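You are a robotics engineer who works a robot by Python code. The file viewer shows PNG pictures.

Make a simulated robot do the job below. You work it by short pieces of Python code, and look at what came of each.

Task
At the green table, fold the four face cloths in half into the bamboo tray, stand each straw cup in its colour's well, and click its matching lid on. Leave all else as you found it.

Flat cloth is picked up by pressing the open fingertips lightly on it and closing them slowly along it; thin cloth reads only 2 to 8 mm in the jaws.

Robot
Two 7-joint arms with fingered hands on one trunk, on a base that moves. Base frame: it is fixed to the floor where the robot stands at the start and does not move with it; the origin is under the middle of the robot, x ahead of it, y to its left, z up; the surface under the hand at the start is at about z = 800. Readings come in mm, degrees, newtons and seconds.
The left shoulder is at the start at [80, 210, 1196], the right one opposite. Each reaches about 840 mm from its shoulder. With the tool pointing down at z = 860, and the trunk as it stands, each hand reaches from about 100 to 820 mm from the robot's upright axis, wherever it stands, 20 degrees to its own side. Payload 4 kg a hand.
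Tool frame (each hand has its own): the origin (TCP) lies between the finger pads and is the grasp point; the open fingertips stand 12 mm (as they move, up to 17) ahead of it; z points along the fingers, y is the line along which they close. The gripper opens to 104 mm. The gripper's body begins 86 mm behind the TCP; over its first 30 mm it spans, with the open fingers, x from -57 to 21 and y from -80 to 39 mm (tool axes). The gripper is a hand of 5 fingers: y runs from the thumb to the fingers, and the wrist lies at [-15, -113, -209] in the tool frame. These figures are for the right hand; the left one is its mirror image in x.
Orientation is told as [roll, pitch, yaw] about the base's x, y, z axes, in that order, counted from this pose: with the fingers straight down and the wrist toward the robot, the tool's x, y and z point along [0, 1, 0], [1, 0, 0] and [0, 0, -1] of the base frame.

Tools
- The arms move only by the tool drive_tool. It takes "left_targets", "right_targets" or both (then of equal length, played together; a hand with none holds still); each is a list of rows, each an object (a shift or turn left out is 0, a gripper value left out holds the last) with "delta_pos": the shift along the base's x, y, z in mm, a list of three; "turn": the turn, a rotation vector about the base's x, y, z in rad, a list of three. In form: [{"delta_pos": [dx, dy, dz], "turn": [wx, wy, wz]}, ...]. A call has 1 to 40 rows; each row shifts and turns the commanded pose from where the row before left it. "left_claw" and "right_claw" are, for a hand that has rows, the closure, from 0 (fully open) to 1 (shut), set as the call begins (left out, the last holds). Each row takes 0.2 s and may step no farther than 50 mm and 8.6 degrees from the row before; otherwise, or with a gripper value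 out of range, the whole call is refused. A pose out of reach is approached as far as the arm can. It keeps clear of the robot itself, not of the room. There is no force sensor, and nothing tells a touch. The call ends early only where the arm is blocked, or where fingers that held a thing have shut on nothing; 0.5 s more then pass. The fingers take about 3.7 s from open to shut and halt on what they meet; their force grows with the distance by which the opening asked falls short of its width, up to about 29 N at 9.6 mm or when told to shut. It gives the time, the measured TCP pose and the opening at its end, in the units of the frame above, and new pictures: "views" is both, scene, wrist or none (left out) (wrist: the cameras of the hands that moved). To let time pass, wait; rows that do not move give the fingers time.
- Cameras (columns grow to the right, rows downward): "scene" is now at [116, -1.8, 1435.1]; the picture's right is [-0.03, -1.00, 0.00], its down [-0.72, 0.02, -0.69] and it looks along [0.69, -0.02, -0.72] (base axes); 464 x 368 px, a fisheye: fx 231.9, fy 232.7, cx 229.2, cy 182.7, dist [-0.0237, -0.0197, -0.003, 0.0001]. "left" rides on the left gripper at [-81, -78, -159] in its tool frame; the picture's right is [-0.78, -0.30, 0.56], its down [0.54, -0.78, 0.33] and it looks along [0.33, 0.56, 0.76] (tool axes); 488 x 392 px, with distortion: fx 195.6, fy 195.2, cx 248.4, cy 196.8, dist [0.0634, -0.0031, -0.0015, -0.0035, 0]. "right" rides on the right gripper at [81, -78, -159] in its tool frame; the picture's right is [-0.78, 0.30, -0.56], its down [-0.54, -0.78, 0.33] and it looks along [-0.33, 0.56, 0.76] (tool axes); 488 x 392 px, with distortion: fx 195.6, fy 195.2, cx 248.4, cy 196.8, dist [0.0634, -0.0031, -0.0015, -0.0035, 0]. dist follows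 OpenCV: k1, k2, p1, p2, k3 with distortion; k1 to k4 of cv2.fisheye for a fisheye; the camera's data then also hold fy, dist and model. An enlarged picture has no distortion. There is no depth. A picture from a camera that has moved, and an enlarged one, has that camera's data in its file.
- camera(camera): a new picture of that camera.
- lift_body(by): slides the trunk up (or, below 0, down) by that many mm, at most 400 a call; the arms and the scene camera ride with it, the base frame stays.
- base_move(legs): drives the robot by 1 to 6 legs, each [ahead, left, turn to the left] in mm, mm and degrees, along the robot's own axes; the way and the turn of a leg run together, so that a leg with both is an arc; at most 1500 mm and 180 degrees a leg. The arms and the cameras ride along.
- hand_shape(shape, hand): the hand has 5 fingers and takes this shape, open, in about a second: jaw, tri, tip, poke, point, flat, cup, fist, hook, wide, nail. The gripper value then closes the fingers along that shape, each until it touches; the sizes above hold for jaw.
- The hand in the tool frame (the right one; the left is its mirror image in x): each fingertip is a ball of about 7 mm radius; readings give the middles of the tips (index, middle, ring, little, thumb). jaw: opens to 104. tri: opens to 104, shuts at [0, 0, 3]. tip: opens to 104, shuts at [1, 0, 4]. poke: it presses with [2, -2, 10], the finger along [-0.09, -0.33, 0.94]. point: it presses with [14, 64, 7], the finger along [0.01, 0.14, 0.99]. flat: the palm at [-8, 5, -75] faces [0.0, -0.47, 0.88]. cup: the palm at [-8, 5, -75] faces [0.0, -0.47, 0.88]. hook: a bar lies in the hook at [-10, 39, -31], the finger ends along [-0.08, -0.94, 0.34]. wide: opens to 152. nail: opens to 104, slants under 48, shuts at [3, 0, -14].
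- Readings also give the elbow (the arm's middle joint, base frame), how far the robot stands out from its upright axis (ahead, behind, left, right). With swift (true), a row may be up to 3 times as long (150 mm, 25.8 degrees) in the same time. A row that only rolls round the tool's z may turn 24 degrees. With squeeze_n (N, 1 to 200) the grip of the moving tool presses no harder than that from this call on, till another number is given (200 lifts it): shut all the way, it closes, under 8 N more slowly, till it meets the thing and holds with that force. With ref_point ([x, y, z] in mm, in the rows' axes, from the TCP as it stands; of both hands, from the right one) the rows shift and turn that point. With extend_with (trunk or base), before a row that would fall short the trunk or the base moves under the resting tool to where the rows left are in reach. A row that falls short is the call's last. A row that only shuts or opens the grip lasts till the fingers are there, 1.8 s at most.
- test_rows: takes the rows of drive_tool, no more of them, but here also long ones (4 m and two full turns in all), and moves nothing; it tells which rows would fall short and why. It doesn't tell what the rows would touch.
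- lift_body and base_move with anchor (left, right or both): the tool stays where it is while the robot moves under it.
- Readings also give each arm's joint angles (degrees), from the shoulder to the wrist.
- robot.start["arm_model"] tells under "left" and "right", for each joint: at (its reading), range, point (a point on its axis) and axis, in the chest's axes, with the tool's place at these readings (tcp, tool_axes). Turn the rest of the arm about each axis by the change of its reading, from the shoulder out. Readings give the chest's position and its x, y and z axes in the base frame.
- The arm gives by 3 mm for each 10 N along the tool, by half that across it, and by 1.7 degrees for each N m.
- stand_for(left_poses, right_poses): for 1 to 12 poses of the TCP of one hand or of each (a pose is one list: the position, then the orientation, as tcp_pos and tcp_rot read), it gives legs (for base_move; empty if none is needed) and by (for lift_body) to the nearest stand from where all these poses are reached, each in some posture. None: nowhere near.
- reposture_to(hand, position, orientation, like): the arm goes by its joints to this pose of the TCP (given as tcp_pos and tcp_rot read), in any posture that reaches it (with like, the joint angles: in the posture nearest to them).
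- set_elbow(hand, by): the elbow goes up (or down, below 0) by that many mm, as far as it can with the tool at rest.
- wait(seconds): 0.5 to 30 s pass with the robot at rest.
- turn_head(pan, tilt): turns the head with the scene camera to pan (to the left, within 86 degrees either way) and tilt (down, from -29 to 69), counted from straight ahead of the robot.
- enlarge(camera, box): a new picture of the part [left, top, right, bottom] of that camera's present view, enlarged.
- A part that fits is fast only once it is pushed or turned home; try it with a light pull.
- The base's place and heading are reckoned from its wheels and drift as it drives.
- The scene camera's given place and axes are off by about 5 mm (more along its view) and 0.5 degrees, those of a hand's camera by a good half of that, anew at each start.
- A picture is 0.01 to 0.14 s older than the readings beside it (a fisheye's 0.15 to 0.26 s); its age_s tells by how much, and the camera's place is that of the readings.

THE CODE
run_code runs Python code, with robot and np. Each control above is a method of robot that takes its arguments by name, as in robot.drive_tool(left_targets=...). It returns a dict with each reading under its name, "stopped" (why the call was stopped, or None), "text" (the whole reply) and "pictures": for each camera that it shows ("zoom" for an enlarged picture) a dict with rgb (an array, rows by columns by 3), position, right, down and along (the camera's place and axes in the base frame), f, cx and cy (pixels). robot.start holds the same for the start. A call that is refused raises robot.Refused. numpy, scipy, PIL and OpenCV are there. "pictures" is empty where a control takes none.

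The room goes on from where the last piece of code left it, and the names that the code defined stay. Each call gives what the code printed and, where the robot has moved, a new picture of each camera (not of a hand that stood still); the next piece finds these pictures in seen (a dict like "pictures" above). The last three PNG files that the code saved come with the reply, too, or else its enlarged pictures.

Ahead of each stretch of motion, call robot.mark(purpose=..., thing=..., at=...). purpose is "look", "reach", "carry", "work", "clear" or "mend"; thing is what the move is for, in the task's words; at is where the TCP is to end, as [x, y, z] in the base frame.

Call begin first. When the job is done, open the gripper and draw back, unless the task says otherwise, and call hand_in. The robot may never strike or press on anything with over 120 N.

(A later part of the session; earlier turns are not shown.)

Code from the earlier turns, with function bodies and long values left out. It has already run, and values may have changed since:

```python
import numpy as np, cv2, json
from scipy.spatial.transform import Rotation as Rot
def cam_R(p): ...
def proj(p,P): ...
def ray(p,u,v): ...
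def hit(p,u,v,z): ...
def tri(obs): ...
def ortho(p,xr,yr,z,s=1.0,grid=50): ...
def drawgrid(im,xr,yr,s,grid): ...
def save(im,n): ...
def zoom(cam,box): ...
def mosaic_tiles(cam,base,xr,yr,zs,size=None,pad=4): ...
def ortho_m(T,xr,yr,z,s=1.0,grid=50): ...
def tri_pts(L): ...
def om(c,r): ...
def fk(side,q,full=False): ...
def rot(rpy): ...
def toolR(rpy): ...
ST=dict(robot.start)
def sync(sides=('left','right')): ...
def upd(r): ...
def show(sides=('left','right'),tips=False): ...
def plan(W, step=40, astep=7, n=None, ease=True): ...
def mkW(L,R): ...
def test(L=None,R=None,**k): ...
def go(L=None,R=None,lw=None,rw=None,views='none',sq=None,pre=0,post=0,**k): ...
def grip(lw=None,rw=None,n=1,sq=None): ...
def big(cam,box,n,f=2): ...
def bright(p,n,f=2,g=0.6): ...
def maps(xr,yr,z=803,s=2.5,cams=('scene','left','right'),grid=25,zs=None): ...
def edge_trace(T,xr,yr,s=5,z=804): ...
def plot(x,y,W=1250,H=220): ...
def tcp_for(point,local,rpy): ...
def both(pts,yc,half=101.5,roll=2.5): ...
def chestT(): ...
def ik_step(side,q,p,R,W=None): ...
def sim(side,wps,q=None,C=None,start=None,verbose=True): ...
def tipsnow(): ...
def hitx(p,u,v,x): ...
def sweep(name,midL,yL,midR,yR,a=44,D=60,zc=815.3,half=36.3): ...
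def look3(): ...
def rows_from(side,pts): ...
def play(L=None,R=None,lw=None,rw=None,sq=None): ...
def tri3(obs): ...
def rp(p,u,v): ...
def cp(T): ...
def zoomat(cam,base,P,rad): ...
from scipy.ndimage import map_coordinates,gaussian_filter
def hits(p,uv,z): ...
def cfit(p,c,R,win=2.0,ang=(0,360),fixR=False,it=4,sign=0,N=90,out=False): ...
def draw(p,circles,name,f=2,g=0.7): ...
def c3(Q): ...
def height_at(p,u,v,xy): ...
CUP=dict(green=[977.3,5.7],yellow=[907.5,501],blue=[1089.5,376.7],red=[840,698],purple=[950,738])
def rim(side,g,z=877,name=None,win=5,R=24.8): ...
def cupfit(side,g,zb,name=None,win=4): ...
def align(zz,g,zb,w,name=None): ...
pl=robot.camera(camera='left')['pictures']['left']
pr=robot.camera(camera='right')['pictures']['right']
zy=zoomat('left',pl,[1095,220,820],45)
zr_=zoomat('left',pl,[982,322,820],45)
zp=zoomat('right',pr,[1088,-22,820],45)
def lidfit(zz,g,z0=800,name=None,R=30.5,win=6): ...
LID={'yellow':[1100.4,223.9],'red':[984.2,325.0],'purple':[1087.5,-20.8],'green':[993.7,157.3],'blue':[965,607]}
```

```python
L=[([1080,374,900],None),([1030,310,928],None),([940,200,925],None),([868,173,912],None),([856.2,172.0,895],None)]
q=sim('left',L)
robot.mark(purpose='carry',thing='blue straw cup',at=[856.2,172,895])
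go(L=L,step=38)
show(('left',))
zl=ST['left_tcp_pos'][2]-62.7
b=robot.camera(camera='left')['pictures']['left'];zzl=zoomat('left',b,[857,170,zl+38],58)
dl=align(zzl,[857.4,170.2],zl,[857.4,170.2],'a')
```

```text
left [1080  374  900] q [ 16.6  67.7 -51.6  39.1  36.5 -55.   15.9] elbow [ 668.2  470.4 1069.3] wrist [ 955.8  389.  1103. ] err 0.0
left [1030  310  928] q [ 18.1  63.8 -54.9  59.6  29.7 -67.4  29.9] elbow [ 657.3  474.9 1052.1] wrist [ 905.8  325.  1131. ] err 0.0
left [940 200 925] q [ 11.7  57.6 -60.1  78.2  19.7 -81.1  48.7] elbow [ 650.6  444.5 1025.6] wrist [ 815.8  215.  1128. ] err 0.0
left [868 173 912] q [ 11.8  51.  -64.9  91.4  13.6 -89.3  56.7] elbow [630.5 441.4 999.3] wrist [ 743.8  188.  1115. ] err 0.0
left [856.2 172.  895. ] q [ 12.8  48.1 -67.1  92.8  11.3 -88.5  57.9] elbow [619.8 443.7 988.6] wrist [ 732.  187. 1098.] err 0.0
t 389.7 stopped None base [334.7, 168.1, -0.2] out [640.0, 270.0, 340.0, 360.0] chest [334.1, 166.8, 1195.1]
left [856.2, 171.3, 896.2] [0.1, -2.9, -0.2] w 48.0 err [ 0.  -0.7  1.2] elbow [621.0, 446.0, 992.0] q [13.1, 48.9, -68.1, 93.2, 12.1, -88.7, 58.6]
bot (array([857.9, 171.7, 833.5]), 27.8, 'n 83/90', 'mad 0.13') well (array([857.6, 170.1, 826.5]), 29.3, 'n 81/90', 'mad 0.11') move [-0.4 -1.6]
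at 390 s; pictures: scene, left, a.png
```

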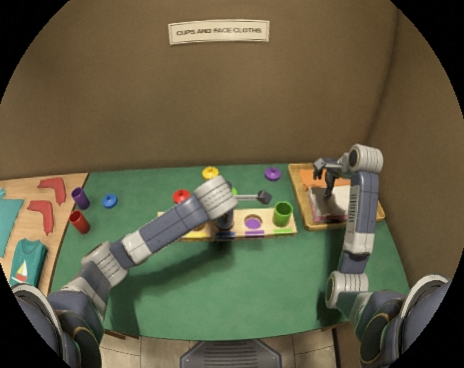

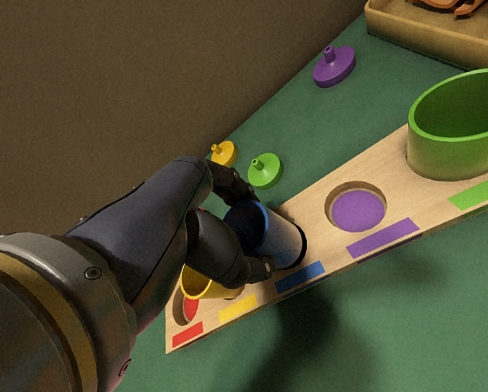

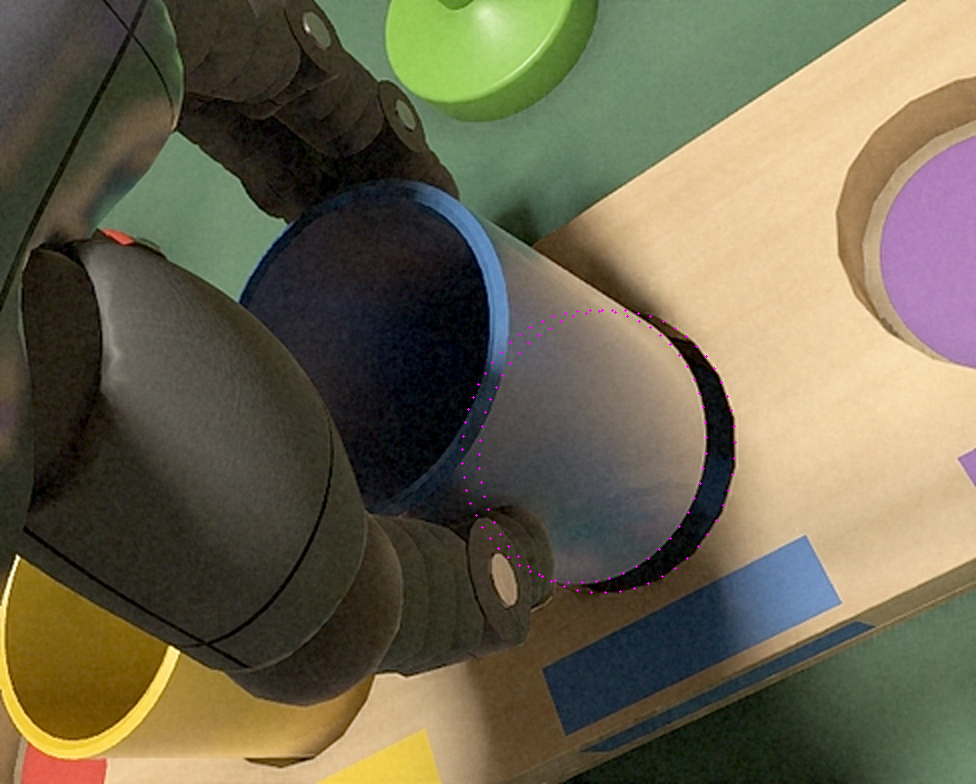

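```python
robot.mark(purpose='carry',thing='blue straw cup into its well',at=[855.8,170.5,868.5])
go(L=[([855.8,170.5,891],None),([855.8,170.5,868.5],None)],step=8)
show(('left',),tips=True)
a=rim('left',[857.5,170],z=884,name='a',win=4)
L=[([856,172,905],None),([856,215,932],None),([848,560,935],[0,0,10]),([841,680,922],[0,0,15]),([840,698,905],[0,0,15])]
q=sim('left',L+[([840,698,862],None),([845,640,925],None),([854,350,895],[0,0,0]),([950,738,905],[0,0,20]),([950,738,862],[0,0,20]),([930,300,925],[0,0,0]),([859,81,895],[0,0,-10])])
```

```text
t 391.0 stopped None base [334.7, 168.1, -0.2] out [640.0, 270.0, 340.0, 360.0] chest [333.9, 166.7, 1195.2]
left [855.6, 169.6, 870.2] [0.1, -3.0, -0.3] w 48.0 err [-0.2 -0.9  1.7] elbow [610.0, 446.0, 982.0] q [13.7, 45.9, -69.8, 91.3, 9.3, -85.1, 59.2]
   tips [[-9.1, 28.8, 3.8], [8.6, 30.9, 3.9], [25.4, -4.9, -65.2], [37.0, -6.7, -71.1], [-1.5, -33.9, 3.5]]
left rim (array([857.4, 169.7, 884. ]), 24.8, 'n 64/90', 'mad 0.15') free (array([857.4, 169.8, 884. ]), 24.78, 'n 64/90', 'mad 0.16')
left [856 172 905] q [ 12.7  49.5 -66.8  93.3  12.6 -89.6  58. ] elbow [624.1 443.9 994.7] wrist [ 731.8  187.  1108. ] err 0.0
left [856 215 932] q [ 20.   50.3 -65.3  99.4  16.1 -92.3  52.6] elbow [616.1 471.  997.4] wrist [ 731.8  230.  1135. ] err 0.0
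left [848 560 935] q [ 67.6  48.6 -56.7  95.8  37.5 -82.2  11.8] elbow [477.7 584.3 989.1] wrist [ 733.7  555.1 1144.3] err 0.0
left [841 680 922] q [ 73.1  52.7 -52.   80.1  43.5 -75.2  -1.1] elbow [ 462.3  602.3 1004.2] wrist [ 727.6  665.2 1131.3] err 0.0
left [840 698 905] q [ 73.6  52.2 -51.9  76.1  44.2 -72.2  -4.8] elbow [ 459.9  601.1 1002.1] wrist [ 726.6  683.2 1114.2] err 0.0
left [840 698 862] q [ 74.   48.1 -53.5  73.3  42.4 -66.6  -7.2] elbow [454.2 587.8 986.4] wrist [ 726.5  683.2 1071.2] err 0.0
left [845 640 925] q [ 71.5  50.6 -53.5  86.2  39.9 -77.7   5. ] elbow [466.2 594.2 996.1] wrist [ 731.6  625.2 1134.3] err 0.0
left [854 350 895] q [ 46.3  41.3 -67.  103.   21.8 -83.5  31.5] elbow [529.8 528.2 965. ] wrist [ 740.6  365.  1104.3] err 0.0
left [950 738 905] q [ 52.9  67.4 -47.6  39.9  46.6 -59.2  -5.3] elbow [ 562.6  602.3 1068.2] wrist [ 838.3  713.3 1114.2] err 0.0
left [950 738 862] q [ 51.7  64.5 -47.8  36.   46.6 -53.6  -7.5] elbow [ 562.9  593.7 1054.3] wrist [ 838.3  713.3 1071.2] err 0.0
left [930 300 925] q [ 27.8  55.1 -60.4  85.1  26.7 -81.5  37.5] elbow [ 615.1  504.3 1015.9] wrist [ 816.6  315.  1134.3] err 0.0
left [859  81 895] q [ -1.6  55.9 -64.8  79.1  19.7 -83.   55.8] elbow [ 654.8  388.1 1020.1] wrist [ 749.9  115.5 1104.3] err 0.0
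at 391 s; pictures: scene, left, a.png
```

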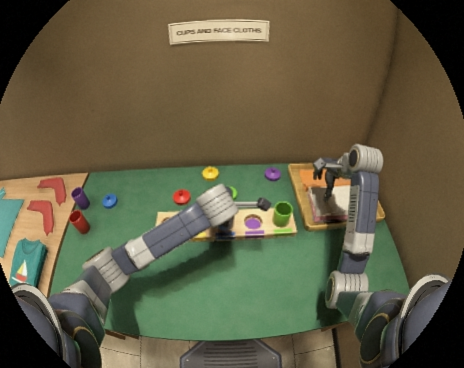

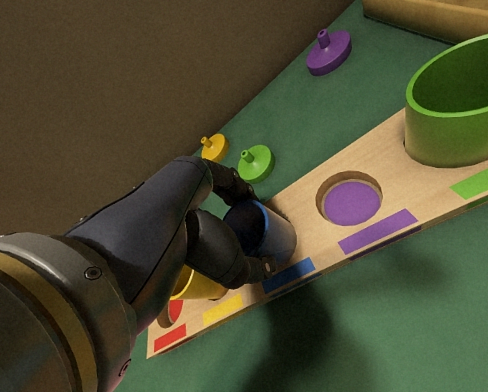

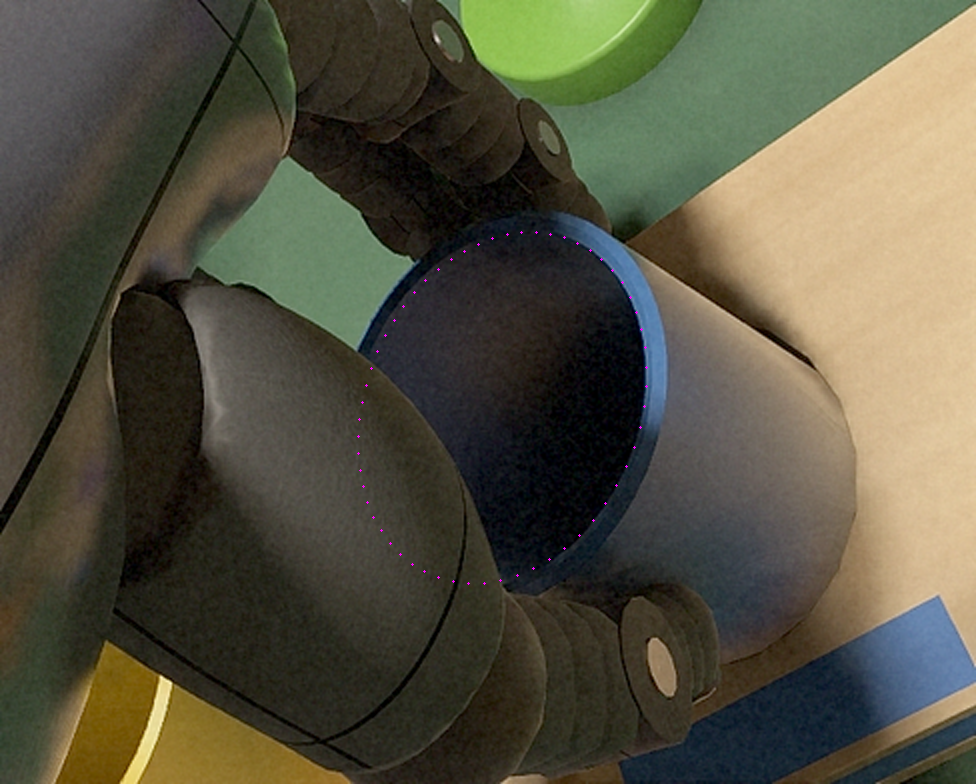

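```python
robot.mark(purpose='clear',thing='blue straw cup',at=[855.8,170.5,868.5])
grip(lw=76)
robot.mark(purpose='reach',thing='red straw cup',at=[840,698,905])
go(L=L,step=40)
show(('left',))
a=rim('left',[840,698],name='a',win=8)
b=robot.camera(camera='left')['pictures']['left']
zb=zoomat('left',b,[965,607,820],45);bright(zb,'b',2,0.7)
```

```text
t 397.4 stopped None base [334.7, 168.1, -0.2] out [640.0, 270.0, 590.0, 360.0] chest [333.6, 168.3, 1195.4]
left [840.2, 697.5, 906.3] [0.3, 0.0, 14.8] w 74.4 err [ 0.2 -0.5  1.3] elbow [459.0, 602.0, 1001.0] q [73.8, 51.9, -51.7, 77.3, 43.7, -72.8, -4.6]
left rim (array([839.5, 697.2, 877. ]), 24.8, 'n 53/90', 'mad 0.23') free (array([839.3, 696.9, 877. ]), 25.14, 'n 80/90', 'mad 0.04')
at 397 s; pictures: scene, left, a.png, b.png
```

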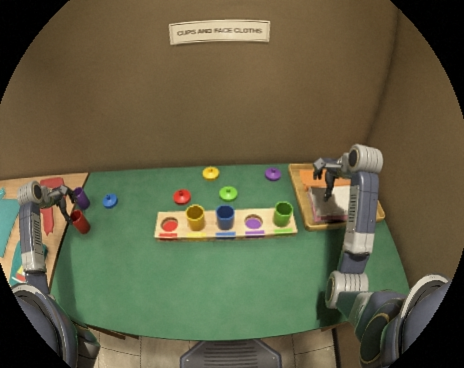

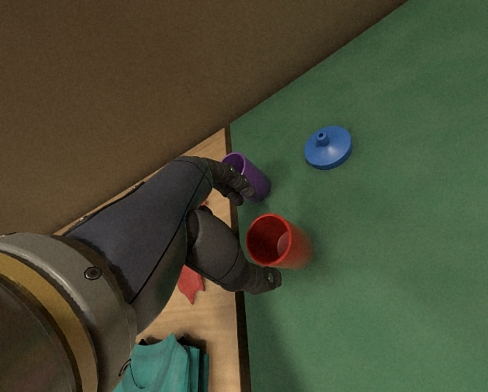

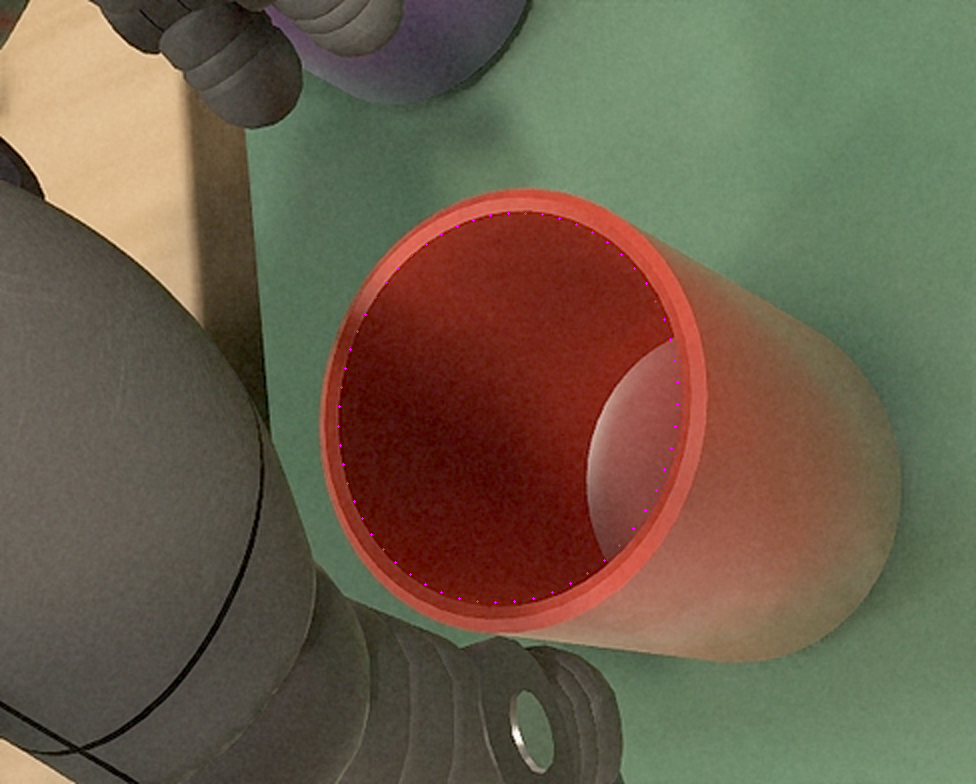

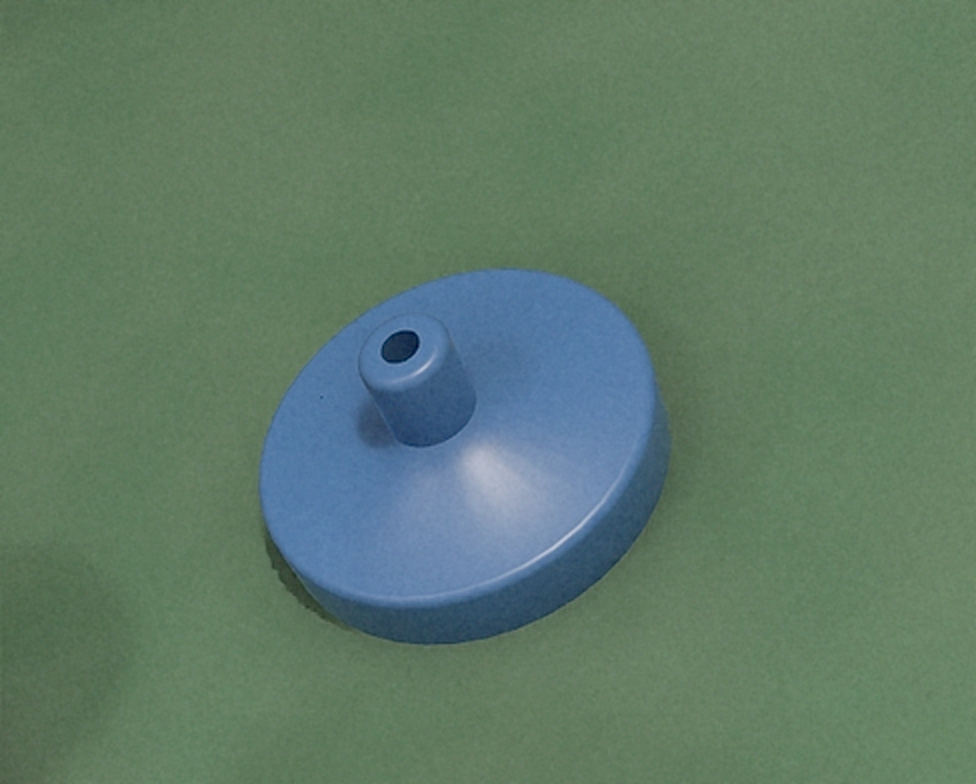

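```python
h=hit(zb,(400+.5)/2-.5,(346+.5)/2-.5,839);print(h);lidfit(zb,h)
zq=zoomat('left',b,[950,738,838],58)
print('purple base',cfit(zq,[950,738,800],27.8,win=8,sign=0,it=6,fixR=True,ang=(215,290)))
robot.mark(purpose='reach',thing='red straw cup',at=[837.6,697,862])
go(L=[([837.6,697.0,861.5],None)],step=18)
grip(lw=40,sq=10)
show(('left',),tips=True)
tl,bl,zzl=cupfit('left',[839.5,697],800,'a')
```

```text
[967.6 616.9 839. ]
bot (array([966.9, 617. , 800. ]), 31.63, 'n 87/90', 'mad 0.08') top (array([967.8, 617. , 813. ]), 31.29, 'n 89/90', 'mad 0.07')
purple base (array([950.8, 742.4, 800. ]), 27.8, 'n 80/90', 'mad 0.14')
t 399.9 stopped None base [334.7, 168.1, -0.2] out [640.0, 270.0, 590.0, 360.0] chest [333.6, 168.3, 1195.1]
left [837.8, 696.2, 862.5] [0.3, 0.0, 14.8] w 48.6 err [ 0.2 -0.8  1. ] elbow [450.0, 589.0, 985.0] q [75.0, 47.7, -54.4, 75.2, 42.1, -67.2, -6.6]
   tips [[-8.6, 31.3, 3.6], [9.4, 32.5, 3.4], [25.5, -6.9, -61.4], [35.8, -7.7, -66.8], [0.2, -33.6, 2.9]]
left top (array([840.9, 698. , 877. ]), 24.8, 'n 50/90', 'mad 0.15') bot (array([840.6, 697.7, 800. ]), 27.8, 'n 71/90', 'mad 0.15') tilt [0.2 0.2]
at 400 s; pictures: scene, left, a.png
```

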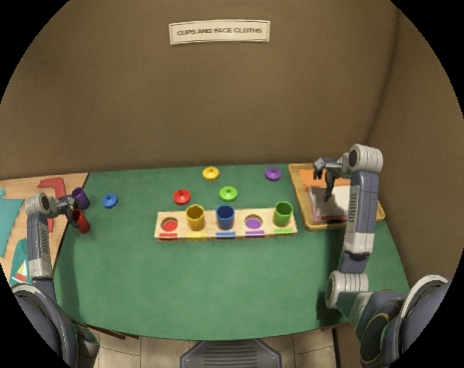

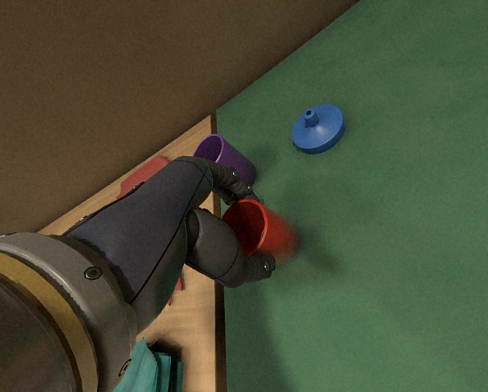

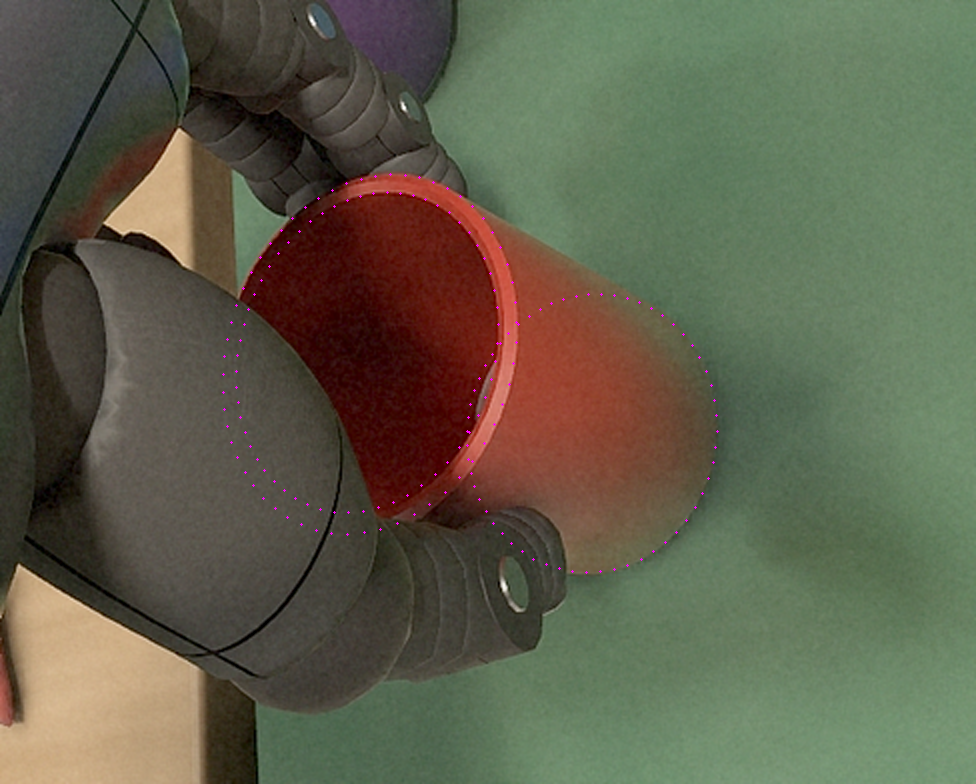

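```python
LID['blue']=[967.4,617.0];CUP['purple']=[950.8,742.4]
L=[([837,688,893],None),([840,600,915],[0,0,11]),([848,400,918],[0,0,2]),([851,358,909],[0,0,0]),([851.3,349.9,894],[0,0,0])]
robot.mark(purpose='carry',thing='red straw cup',at=[851.3,349.9,894])
go(L=L,step=38)
show(('left',))
zl=ST['left_tcp_pos'][2]-62.5
b=robot.camera(camera='left')['pictures']['left'];zzl=zoomat('left',b,[854,350,zl+38],58)
dl=align(zzl,[854.1,349.8],zl,[854.1,349.8],'a')
```

```text
t 403.5 stopped None base [334.7, 168.1, -0.2] out [640.0, 270.0, 440.0, 360.0] chest [333.9, 167.4, 1195.6]
left [851.3, 349.0, 895.4] [0.2, 0.1, 0.2] w 48.3 err [ 0.  -0.9  1.4] elbow [529.0, 531.0, 966.0] q [46.6, 41.5, -68.0, 104.1, 21.4, -84.3, 32.7]
bot (array([853.9, 349.7, 832.9]), 27.8, 'n 84/90', 'mad 0.14') well (array([853.9, 350. , 826.5]), 29.3, 'n 88/90', 'mad 0.11') move [0.  0.3]
at 404 s; pictures: scene, left, a.png
```

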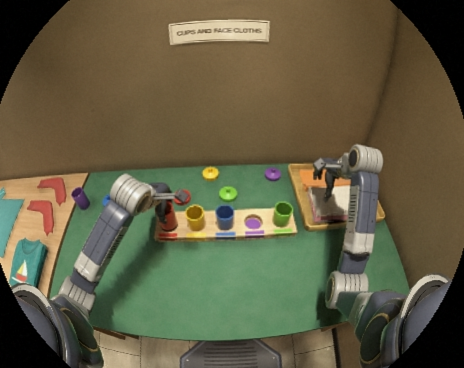

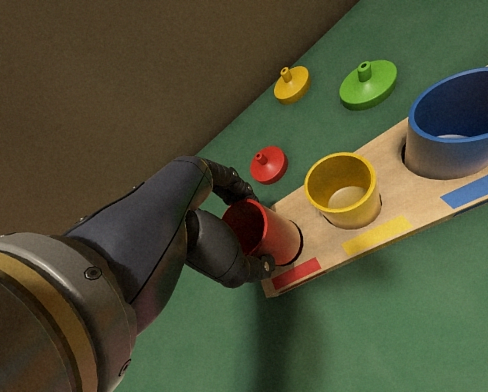

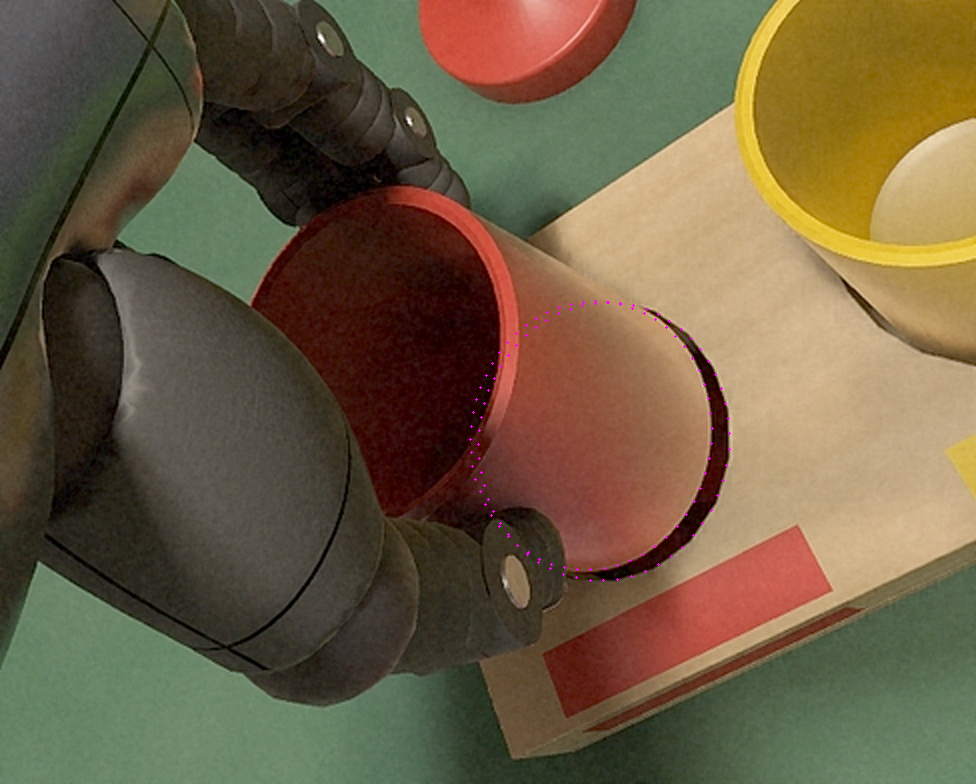

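```python
robot.mark(purpose='carry',thing='red straw cup into its well',at=[851.3,350.2,868.3])
go(L=[([851.3,350.2,868.3],None)],step=8)
show(('left',))
a=rim('left',[854,350],z=884,win=4)
assert ST['left_tcp_pos'][2]<871.5 and np.hypot(a[0]-854,a[1]-350)<2.5
robot.mark(purpose='clear',thing='red straw cup',at=[851.3,350.2,868.3])
grip(lw=76)
L=[([852,352,905],None),([864,400,928],[0,0,2]),([930,660,932],[0,0,17]),([946,730,920],[0,0,20]),([948.7,742,905],[0,0,20])]
robot.mark(purpose='reach',thing='purple straw cup',at=[948.7,742,905])
go(L=L,step=40)
show(('left',))
a=rim('left',[950.8,742.4],name='a',win=6)
```

```text
t 404.8 stopped None base [334.7, 168.1, -0.2] out [640.0, 270.0, 430.0, 360.0] chest [333.8, 167.4, 1195.6]
left [850.8, 349.4, 869.9] [0.2, 0.0, 0.2] w 48.3 err [-0.5 -0.8  1.6] elbow [514.0, 524.0, 955.0] q [48.6, 37.8, -70.4, 102.4, 18.5, -80.3, 31.4]
left rim (array([853.9, 350.5, 884. ]), 24.8, 'n 55/90', 'mad 0.21') free (array([853.9, 350.7, 884. ]), 24.94, 'n 54/90', 'mad 0.14')
t 410.3 stopped None base [334.7, 168.1, -0.2] out [690.0, 270.0, 640.0, 360.0] chest [334.2, 168.4, 1195.0]
left [948.3, 741.6, 905.8] [0.0, 0.2, 20.1] w 76.5 err [-0.4 -0.4  0.8] elbow [560.0, 603.0, 1065.0] q [53.3, 67.0, -46.0, 41.1, 45.2, -60.3, -5.6]
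left rim (array([951.6, 743. , 877. ]), 24.8, 'n 49/90', 'mad 0.22') free (array([951.4, 742.6, 877. ]), 25.16, 'n 86/90', 'mad 0.04')
at 410 s; pictures: scene, left, a.png
```

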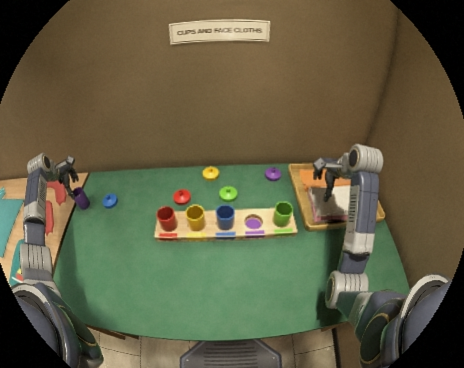

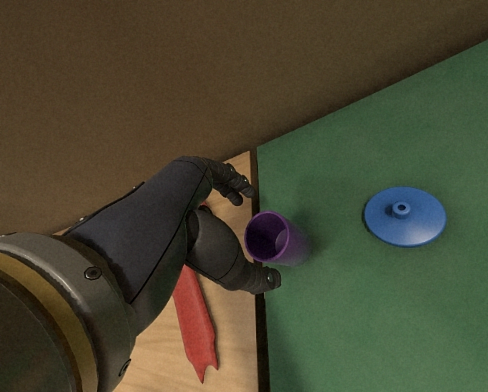

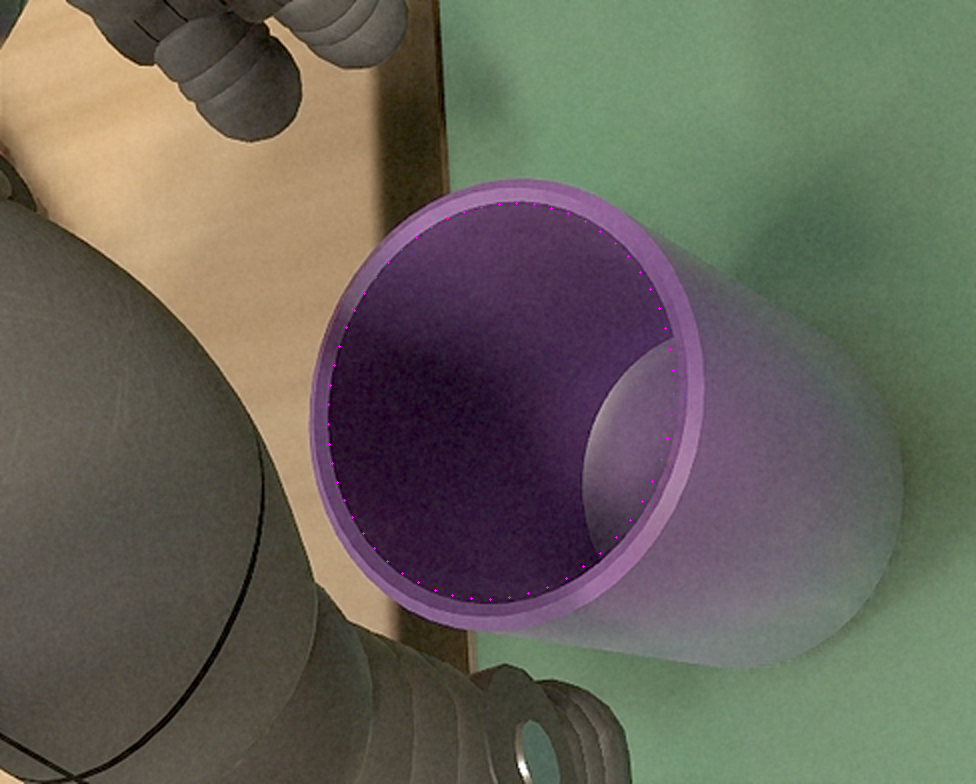

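```python
robot.mark(purpose='reach',thing='purple straw cup',at=[949.3,742.2,862])
go(L=[([949.3,742.2,861.5],None)],step=18)
grip(lw=40,sq=10)
show(('left',),tips=True)
tl,bl,zzl=cupfit('left',[951.5,742.8],800,'a')
off=bl[:2]-np.array(ST['left_tcp_pos'][:2]);print(off)
```

```text
t 412.8 stopped None base [334.7, 168.1, -0.2] out [680.0, 270.0, 640.0, 360.0] chest [334.2, 168.4, 1195.0]
left [949.2, 741.3, 862.1] [0.0, 0.2, 20.1] w 47.4 err [-0.1 -0.9  0.6] elbow [561.0, 594.0, 1050.0] q [51.9, 63.9, -45.6, 37.0, 44.7, -54.8, -7.9]
   tips [[-9.3, 29.1, 3.6], [9.8, 29.8, 4.0], [25.4, -7.9, -59.8], [35.7, -7.3, -66.3], [0.4, -34.5, 3.3]]
left top (array([950.8, 742.6, 877. ]), 24.8, 'n 38/90', 'mad 0.17') bot (array([951. , 742.8, 800. ]), 27.8, 'n 68/90', 'mad 0.16') tilt [-0.1 -0.1]
[1.8 1.5]
at 413 s; pictures: scene, left, a.png
```

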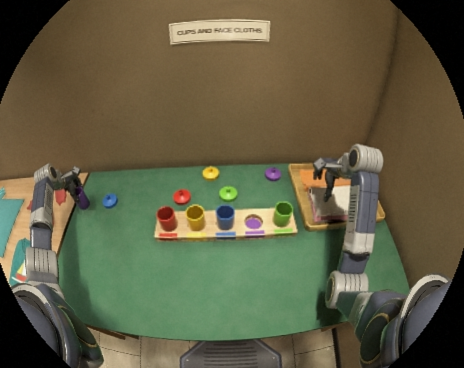

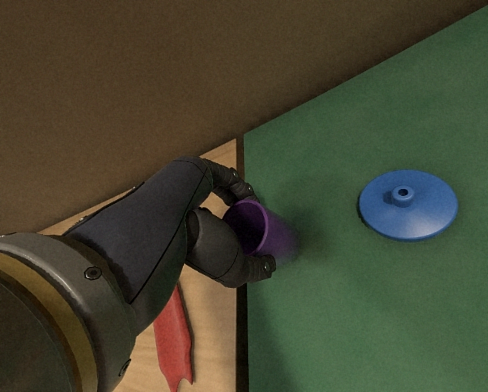

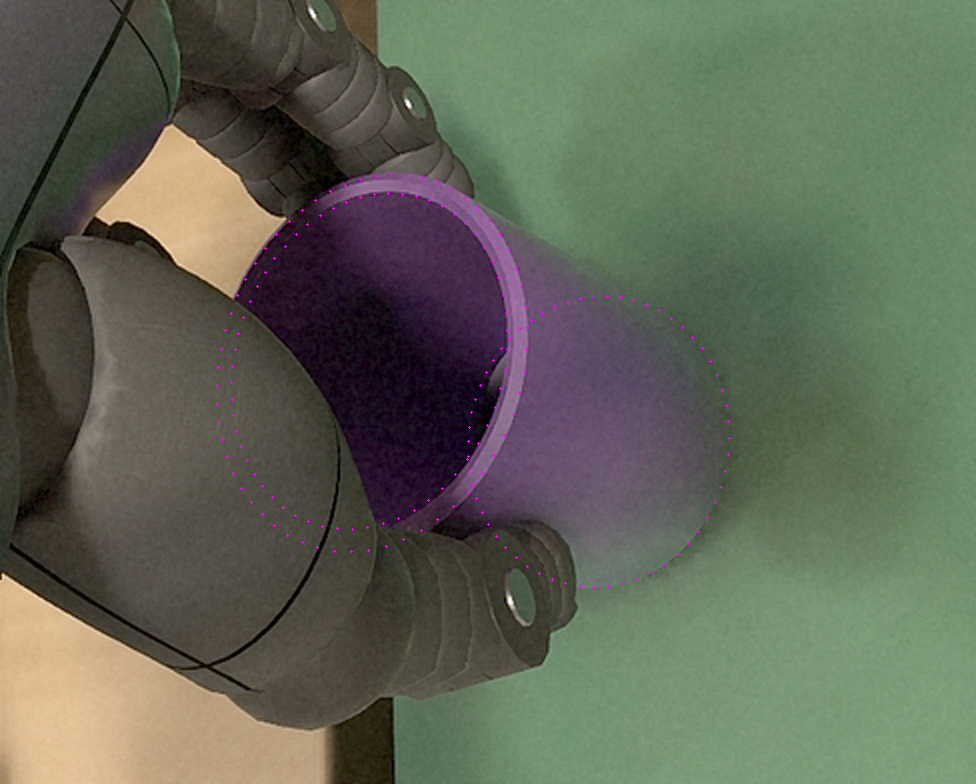

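```python
o=Rot.from_euler('z',-30,degrees=True).apply([off[0],off[1],0]) if 'Rot' in globals() else rot([0,0,-30]).apply([off[0],off[1],0])
tg=np.array([859.1-o[0],80.6-o[1]+0.8,894]);print(tg)
L=[([948,735,895],None),([944,650,928],[0,0,16]),([942,300,932],[0,0,0]),([925,135,928],[0,0,-8]),([872,87,915],[0,0,-10]),(tg,[0,0,-10])]
print(test(L,None)['text'][:80])
robot.mark(purpose='carry',thing='purple straw cup',at=list(tg))
go(L=L,step=40)
show(('left',))
zl=ST['left_tcp_pos'][2]-62.1
b=robot.camera(camera='left')['pictures']['left'];zzl=zoomat('left',b,[859,80.5,zl+38],58)
dl=align(zzl,[859,80.5],zl,[859,80.5],'a')
```

```text
[856.8  81.  894. ]
every row is in reach
every row is in reach
left fingertips at the last pose, as now bent (base frame)
t 418.6 stopped None base [334.7, 168.1, -0.2] out [640.0, 270.0, 290.0, 360.0] chest [334.2, 166.4, 1195.2]
left [857.5, 80.2, 895.6] [0.0, 0.1, -9.9] w 46.8 err [ 0.7 -0.8  1.6] elbow [656.0, 390.0, 1022.0] q [-1.5, 56.3, -65.6, 79.8, 20.0, -83.6, 56.8]
bot (array([858.9,  79.5, 833.5]), 27.8, 'n 79/90', 'mad 0.14') well (array([858.7,  79.7, 826.5]), 29.3, 'n 68/90', 'mad 0.07') move [-0.2  0.3]
at 419 s; pictures: scene, left, a.png
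```

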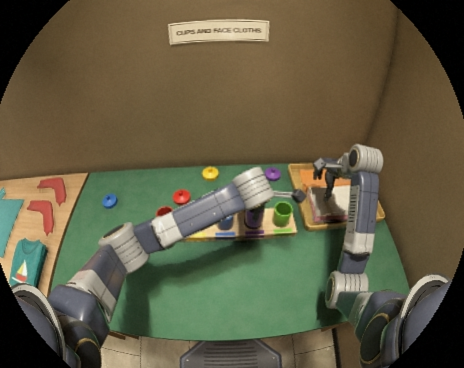

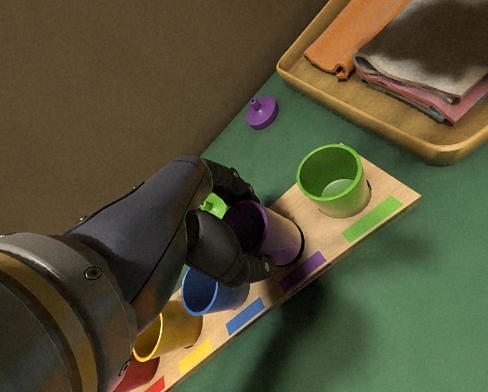

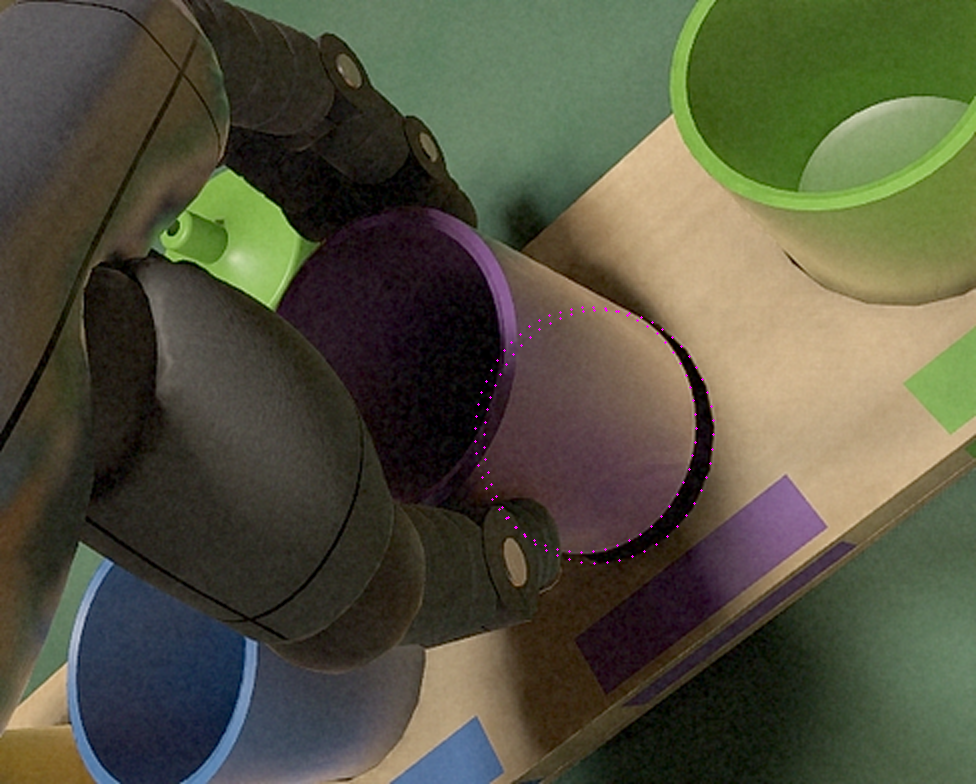

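```python
robot.mark(purpose='carry',thing='purple straw cup into its well',at=[856.7,81.3,868])
go(L=[([856.7,81.3,867.8],None)],step=8)
show(('left',))
a=rim('left',[859,80],z=884,win=4)
b=robot.camera(camera='left')['pictures']['left']
zt=zoomat('left',b,[1040,-190,815],110);bright(zt,'a',2,0.7)
```

```text
t 420.0 stopped None base [334.7, 168.1, -0.2] out [640.0, 270.0, 290.0, 360.0] chest [333.9, 166.4, 1195.2]
left [856.7, 81.0, 870.0] [-0.1, 0.0, -9.9] w 47.1 err [ 0.  -0.3  2.2] elbow [647.0, 392.0, 1011.0] q [-1.1, 53.5, -66.8, 78.4, 17.8, -80.4, 57.2]
left rim (array([858.8,  81.6, 884. ]), 24.8, 'n 46/90', 'mad 0.22') free (array([858.8,  81.6, 884. ]), 24.87, 'n 46/90', 'mad 0.23')
at 420 s; pictures: scene, left, a.png
```

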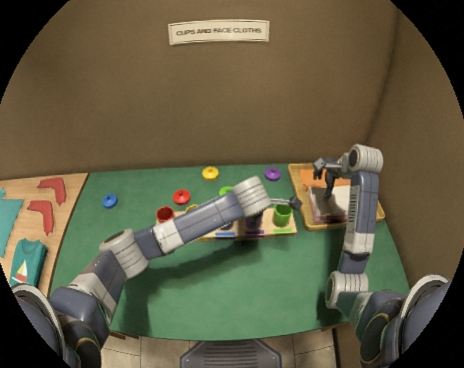

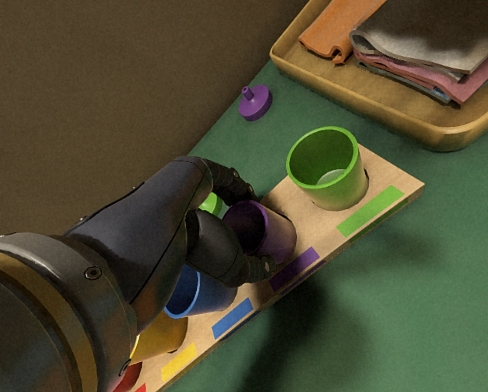

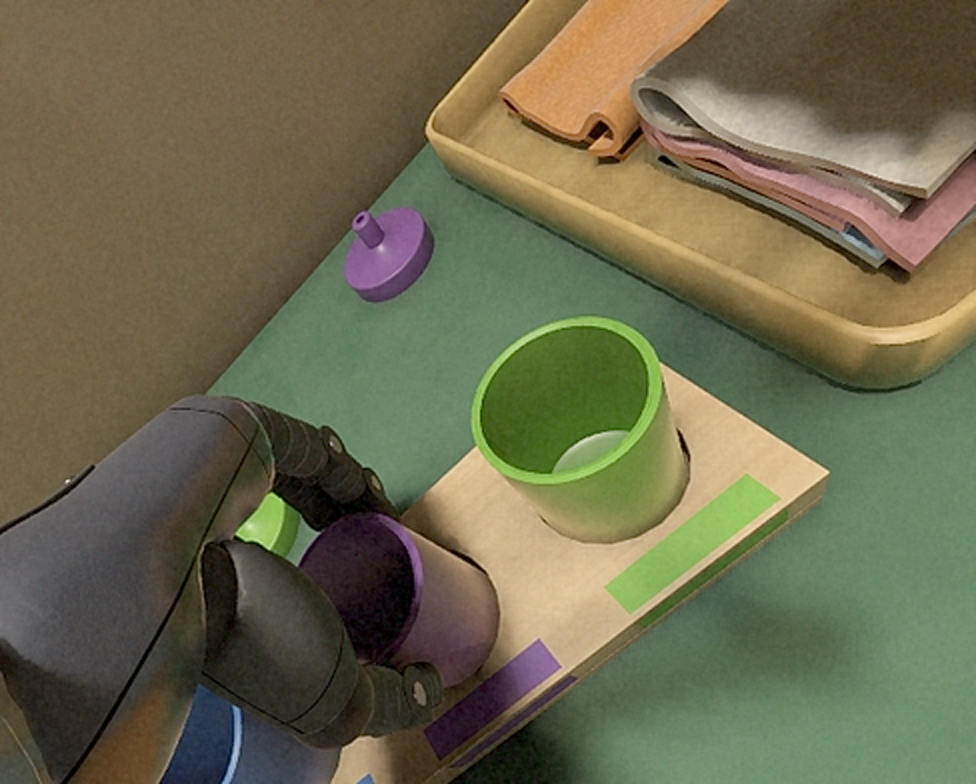

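```python
def circ_z(zz,c,R,zr,ang,sign=0):
    out=[]
    im=gaussian_filter(zz['rgb'].astype(float),(0.8,0.8,0))
    th=np.radians(np.linspace(*ang,30));e=np.stack([np.cos(th),np.sin(th),0*th],1)
    zs=np.arange(zr[0],zr[1],0.25)
    V=np.array([[map_coordinates(im[...,j],proj(zz,np.array([c[0],c[1],z])+R*e).T[::-1],order=1).mean() for j in range(3)] for z in zs])
    g=np.linalg.norm(np.gradient(V,axis=0),axis=1);return zs[np.argsort(-g)[:4]]
print(circ_z(zp,[1087.3,-21],6.8,(816,830),(130,240)),circ_z(zb,[967.5,617],6.8,(816,830),(130,240)))
draw(zp,[([1087.3,-21,837],6.8),([1087.3,-21,822],6.8),([1087.3,-21,812],31.2)],'a')
draw(zb,[([967.5,617,837],6.8),([967.5,617,822],6.8),([967.5,617,812],31.2)],'b')
print('left')
q=sim('left',[([858,83,905],None),([875,130,930],None),([975,310,905],[0,0,0]),([984,325,835],[0,0,0]),([960,330,925],None),([854,350,910],None),([967,617,835],[0,0,10]),([857,170,910],[0,0,-5]),([1100,224,880],[0,-13,-12]),([1100,224,835],None),([856,260,910],[0,-13,0])])
print('right')
q=sim('right',[([1087,-21,880],[0,-8,0]),([1087,-21,835],None),([1000,20,925],None),([859,80,910],[0,-8,10]),([994,157,835],[0,0,15]),([859,-8,910],[0,0,0])])
```

```text
[821.  821.2 820.8 821.5] [820.8 821.  820.5 821.2]
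left
left [858  83 905] q [ -1.2  56.9 -64.6  80.2  20.6 -84.4  55.7] elbow [ 657.6  389.5 1024.3] wrist [ 748.9  117.5 1114.3] err 0.0
left [875 130 930] q [  6.3  57.9 -63.   84.6  24.1 -85.9  49.6] elbow [ 656.5  421.7 1028.4] wrist [ 765.9  164.5 1139.3] err 0.0
left [975 310 905] q [ 24.5  57.7 -59.3  72.3  28.6 -73.2  33.7] elbow [ 629.4  495.  1026.9] wrist [ 861.6  325.  1114.3] err 0.0
left [984 325 835] q [ 25.1  52.5 -61.5  64.8  26.  -62.3  31.6] elbow [ 613.3  490.9 1005.4] wrist [ 870.6  340.  1044.3] err 0.0
left [960 330 925] q [ 28.7  57.8 -58.7  78.   30.1 -77.   32.1] elbow [ 619.9  510.8 1026.8] wrist [ 846.6  345.  1134.3] err 0.0
left [854 350 910] q [ 45.7  44.  -66.4 103.8  24.  -85.4  32.7] elbow [538.7 534.4 974.4] wrist [ 740.6  365.  1119.3] err 0.0
left [967 617 835] q [ 49.9  56.7 -55.5  51.4  43.6 -54.6   0.1] elbow [ 555.2  574.  1021.6] wrist [ 852.7  612.1 1044.3] err 0.0
left [857 170 910] q [ 13.2  51.4 -65.1  92.   18.9 -88.5  52. ] elbow [ 629.8  446.5 1002. ] wrist [ 745.3  194.8 1119.3] err 0.0
left [1100  224  880] q [  2.9  66.6 -57.3  32.4  35.8 -37.6  19.6] elbow [ 680.7  407.1 1066.6] wrist [ 949.   271.5 1058.4] err 0.0
left [1100  224  835] q [ -0.2  64.6 -57.1  24.7  36.8 -30.3  17.7] elbow [ 677.1  392.4 1056.7] wrist [ 949.   271.5 1013.4] err 0.0
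left [856 260 910] q [ 34.8  36.1 -71.9 107.4   0.8 -80.1  46. ] elbow [540.6 490.2 949.6] wrist [ 698.4  275.  1088.4] err 0.0
right
right [1087  -21  880] q [  3.7  56.9 -12.5  41.    6.3 -52.3   5.8] elbow [ 651.5  -63.4 1014.6] wrist [ 945.5  -36.1 1071.4] err 0.0
right [1087  -21  835] q [  3.2  55.3 -12.6  35.2   6.1 -44.9   5.8] elbow [ 646.5  -61.1 1007.8] wrist [ 945.6  -36.1 1026.4] err 0.0
right [1000   20  925] q [  2.6  44.  -14.4  73.6   1.4 -72.3  12.2] elbow [605.8 -57.1 965.7] wrist [ 858.6    4.9 1116.4] err 0.0
right [859  80 910] q [  0.8  22.5 -19.4 104.6  -0.1 -81.4  10.3] elbow [509.  -51.5 910.5] wrist [ 722.3   40.6 1101.4] err 0.0
right [994 157 835] q [ -9.5  48.8 -19.4  51.1   7.9 -61.6  11. ] elbow [623.1 -14.8 983.1] wrist [ 888.3  113.1 1044.2] err 0.0
right [859  -8 910] q [  8.9  26.6 -15.5 102.8   2.3 -91.7   8.3] elbow [526.5 -66.9 918. ] wrist [ 745.6  -23.1 1119.2] err 0.0
at 420 s; pictures: a.png, b.png
```

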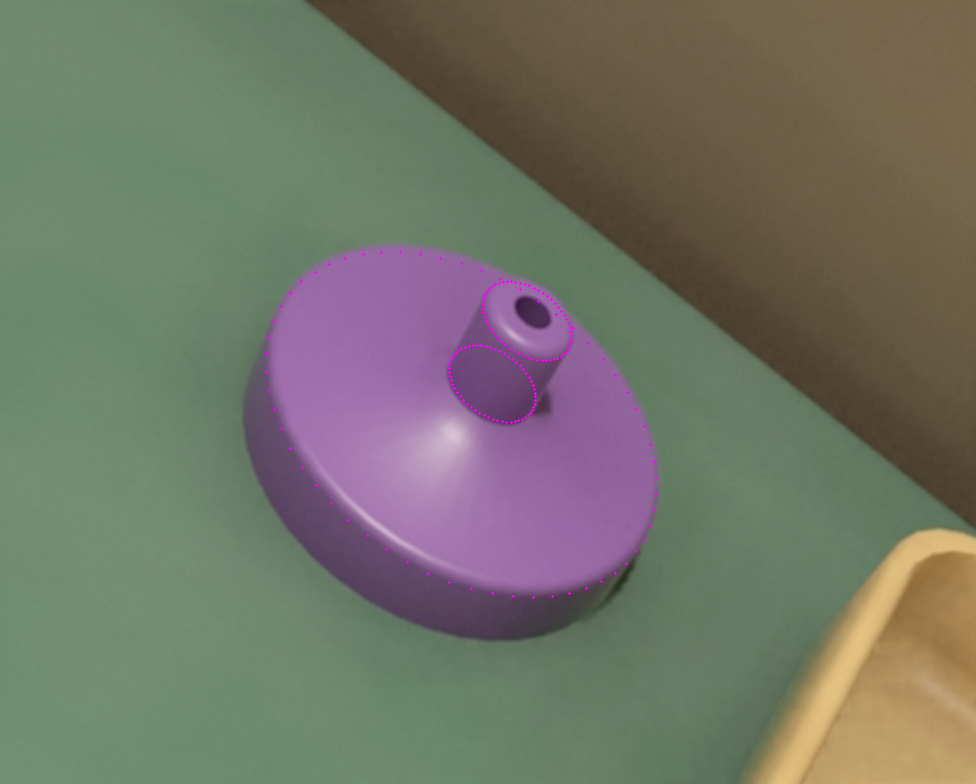

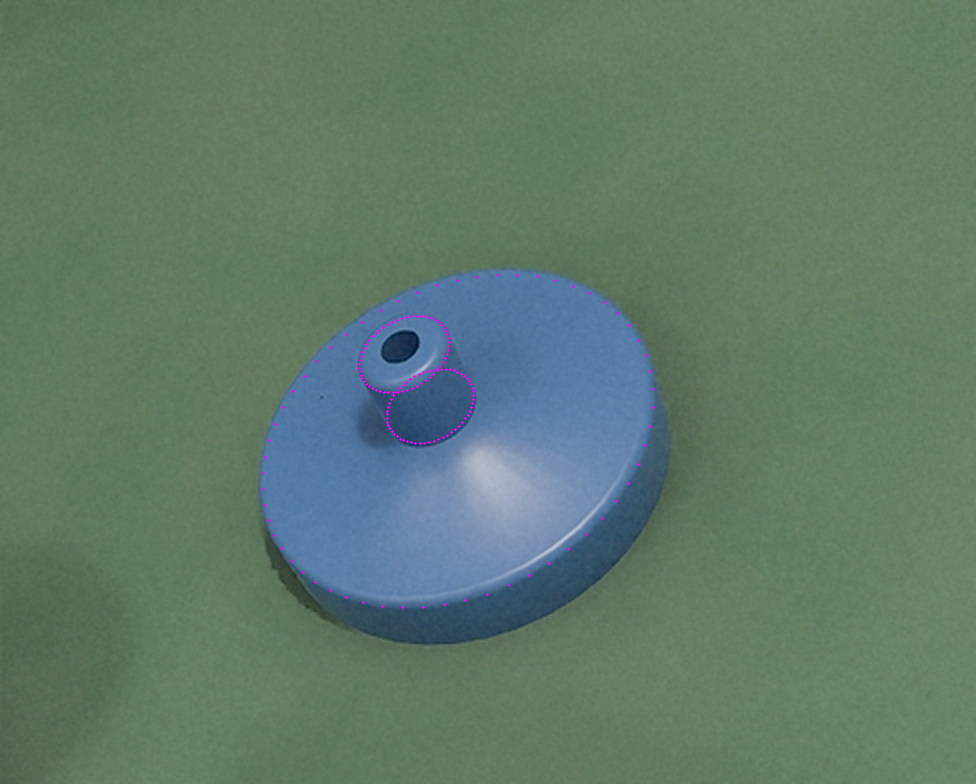

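```python
robot.mark(purpose='clear',thing='purple straw cup',at=[858,86,915])
grip(lw=74)
go(L=[([857,81.5,895],None),([862,92,920],None)],step=30,ease=False)
L=[([900,170,928],[0,0,-6]),([965,300,900],[0,0,0]),([979.5,325,860],[0,0,0]),([979.5,325,833],[0,0,0])]
R=[([960,-95,928],[0,-3,0]),([1065,-30,895],[0,-7,0]),([1085.5,-20.5,860],[0,-7,0]),([1085.5,-20.5,833],[0,-7,0])]
print(test(L,R)['text'][:60])
robot.mark(purpose='reach',thing='red and purple lids',at=[979.5,325,833])
go(L=L,R=R,lw=32,rw=32,step=32)
show(tips=True)
pl=robot.camera(camera='left')['pictures']['left'];pr=robot.camera(camera='right')['pictures']['right']
zl_=zoomat('left',pl,[984,325,820],42);zr_=zoomat('right',pr,[1087,-21,820],42)
_=lidfit(zl_,LID['red'],name='a');_=lidfit(zr_,LID['purple'],name='b')
```

```text
every row is in reach
every row is in reach
left fingertips at the last pose, as n
t 426.2 stopped None base [334.7, 168.1, -0.2] out [810.0, 270.0, 400.0, 280.0] chest [334.8, 167.6, 1194.9]
left [979.8, 324.0, 834.2] [0.1, 0.1, 0.0] w 30.9 err [ 0.3 -1.   1.2] elbow [610.0, 495.0, 1003.0] q [25.9, 51.9, -62.3, 67.0, 25.3, -63.3, 32.6]
   tips [[-7.9, 22.3, 4.1], [8.4, 22.9, 3.6], [24.9, -6.8, -55.2], [37.0, -8.4, -60.2], [0.6, -23.6, 2.3]]
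right [1085.6, -21.1, 832.8] [0.0, -7.0, 0.2] w 30.9 err [ 0.1 -0.6 -0.2] elbow [645.0, -60.0, 1007.0] q [3.3, 55.0, -11.9, 36.0, 6.3, -46.4, 5.0]
   tips [[9.2, 23.1, 4.5], [-9.4, 23.5, 4.1], [-25.0, -7.0, -55.3], [-36.6, -8.9, -62.0], [-0.4, -24.7, 2.5]]
bot (array([983.4, 323.8, 800. ]), 31.41, 'n 77/90', 'mad 0.04') top (array([984.6, 324.4, 813. ]), 31.14, 'n 48/90', 'mad 0.21')
bot (array([1088.1,  -18.7,  800. ]), 30.98, 'n 78/90', 'mad 0.07') top (array([1088.7,  -19.2,  813. ]), 30.88, 'n 55/90', 'mad 0.13')
at 426 s; pictures: scene, right, left, a.png, b.png
```

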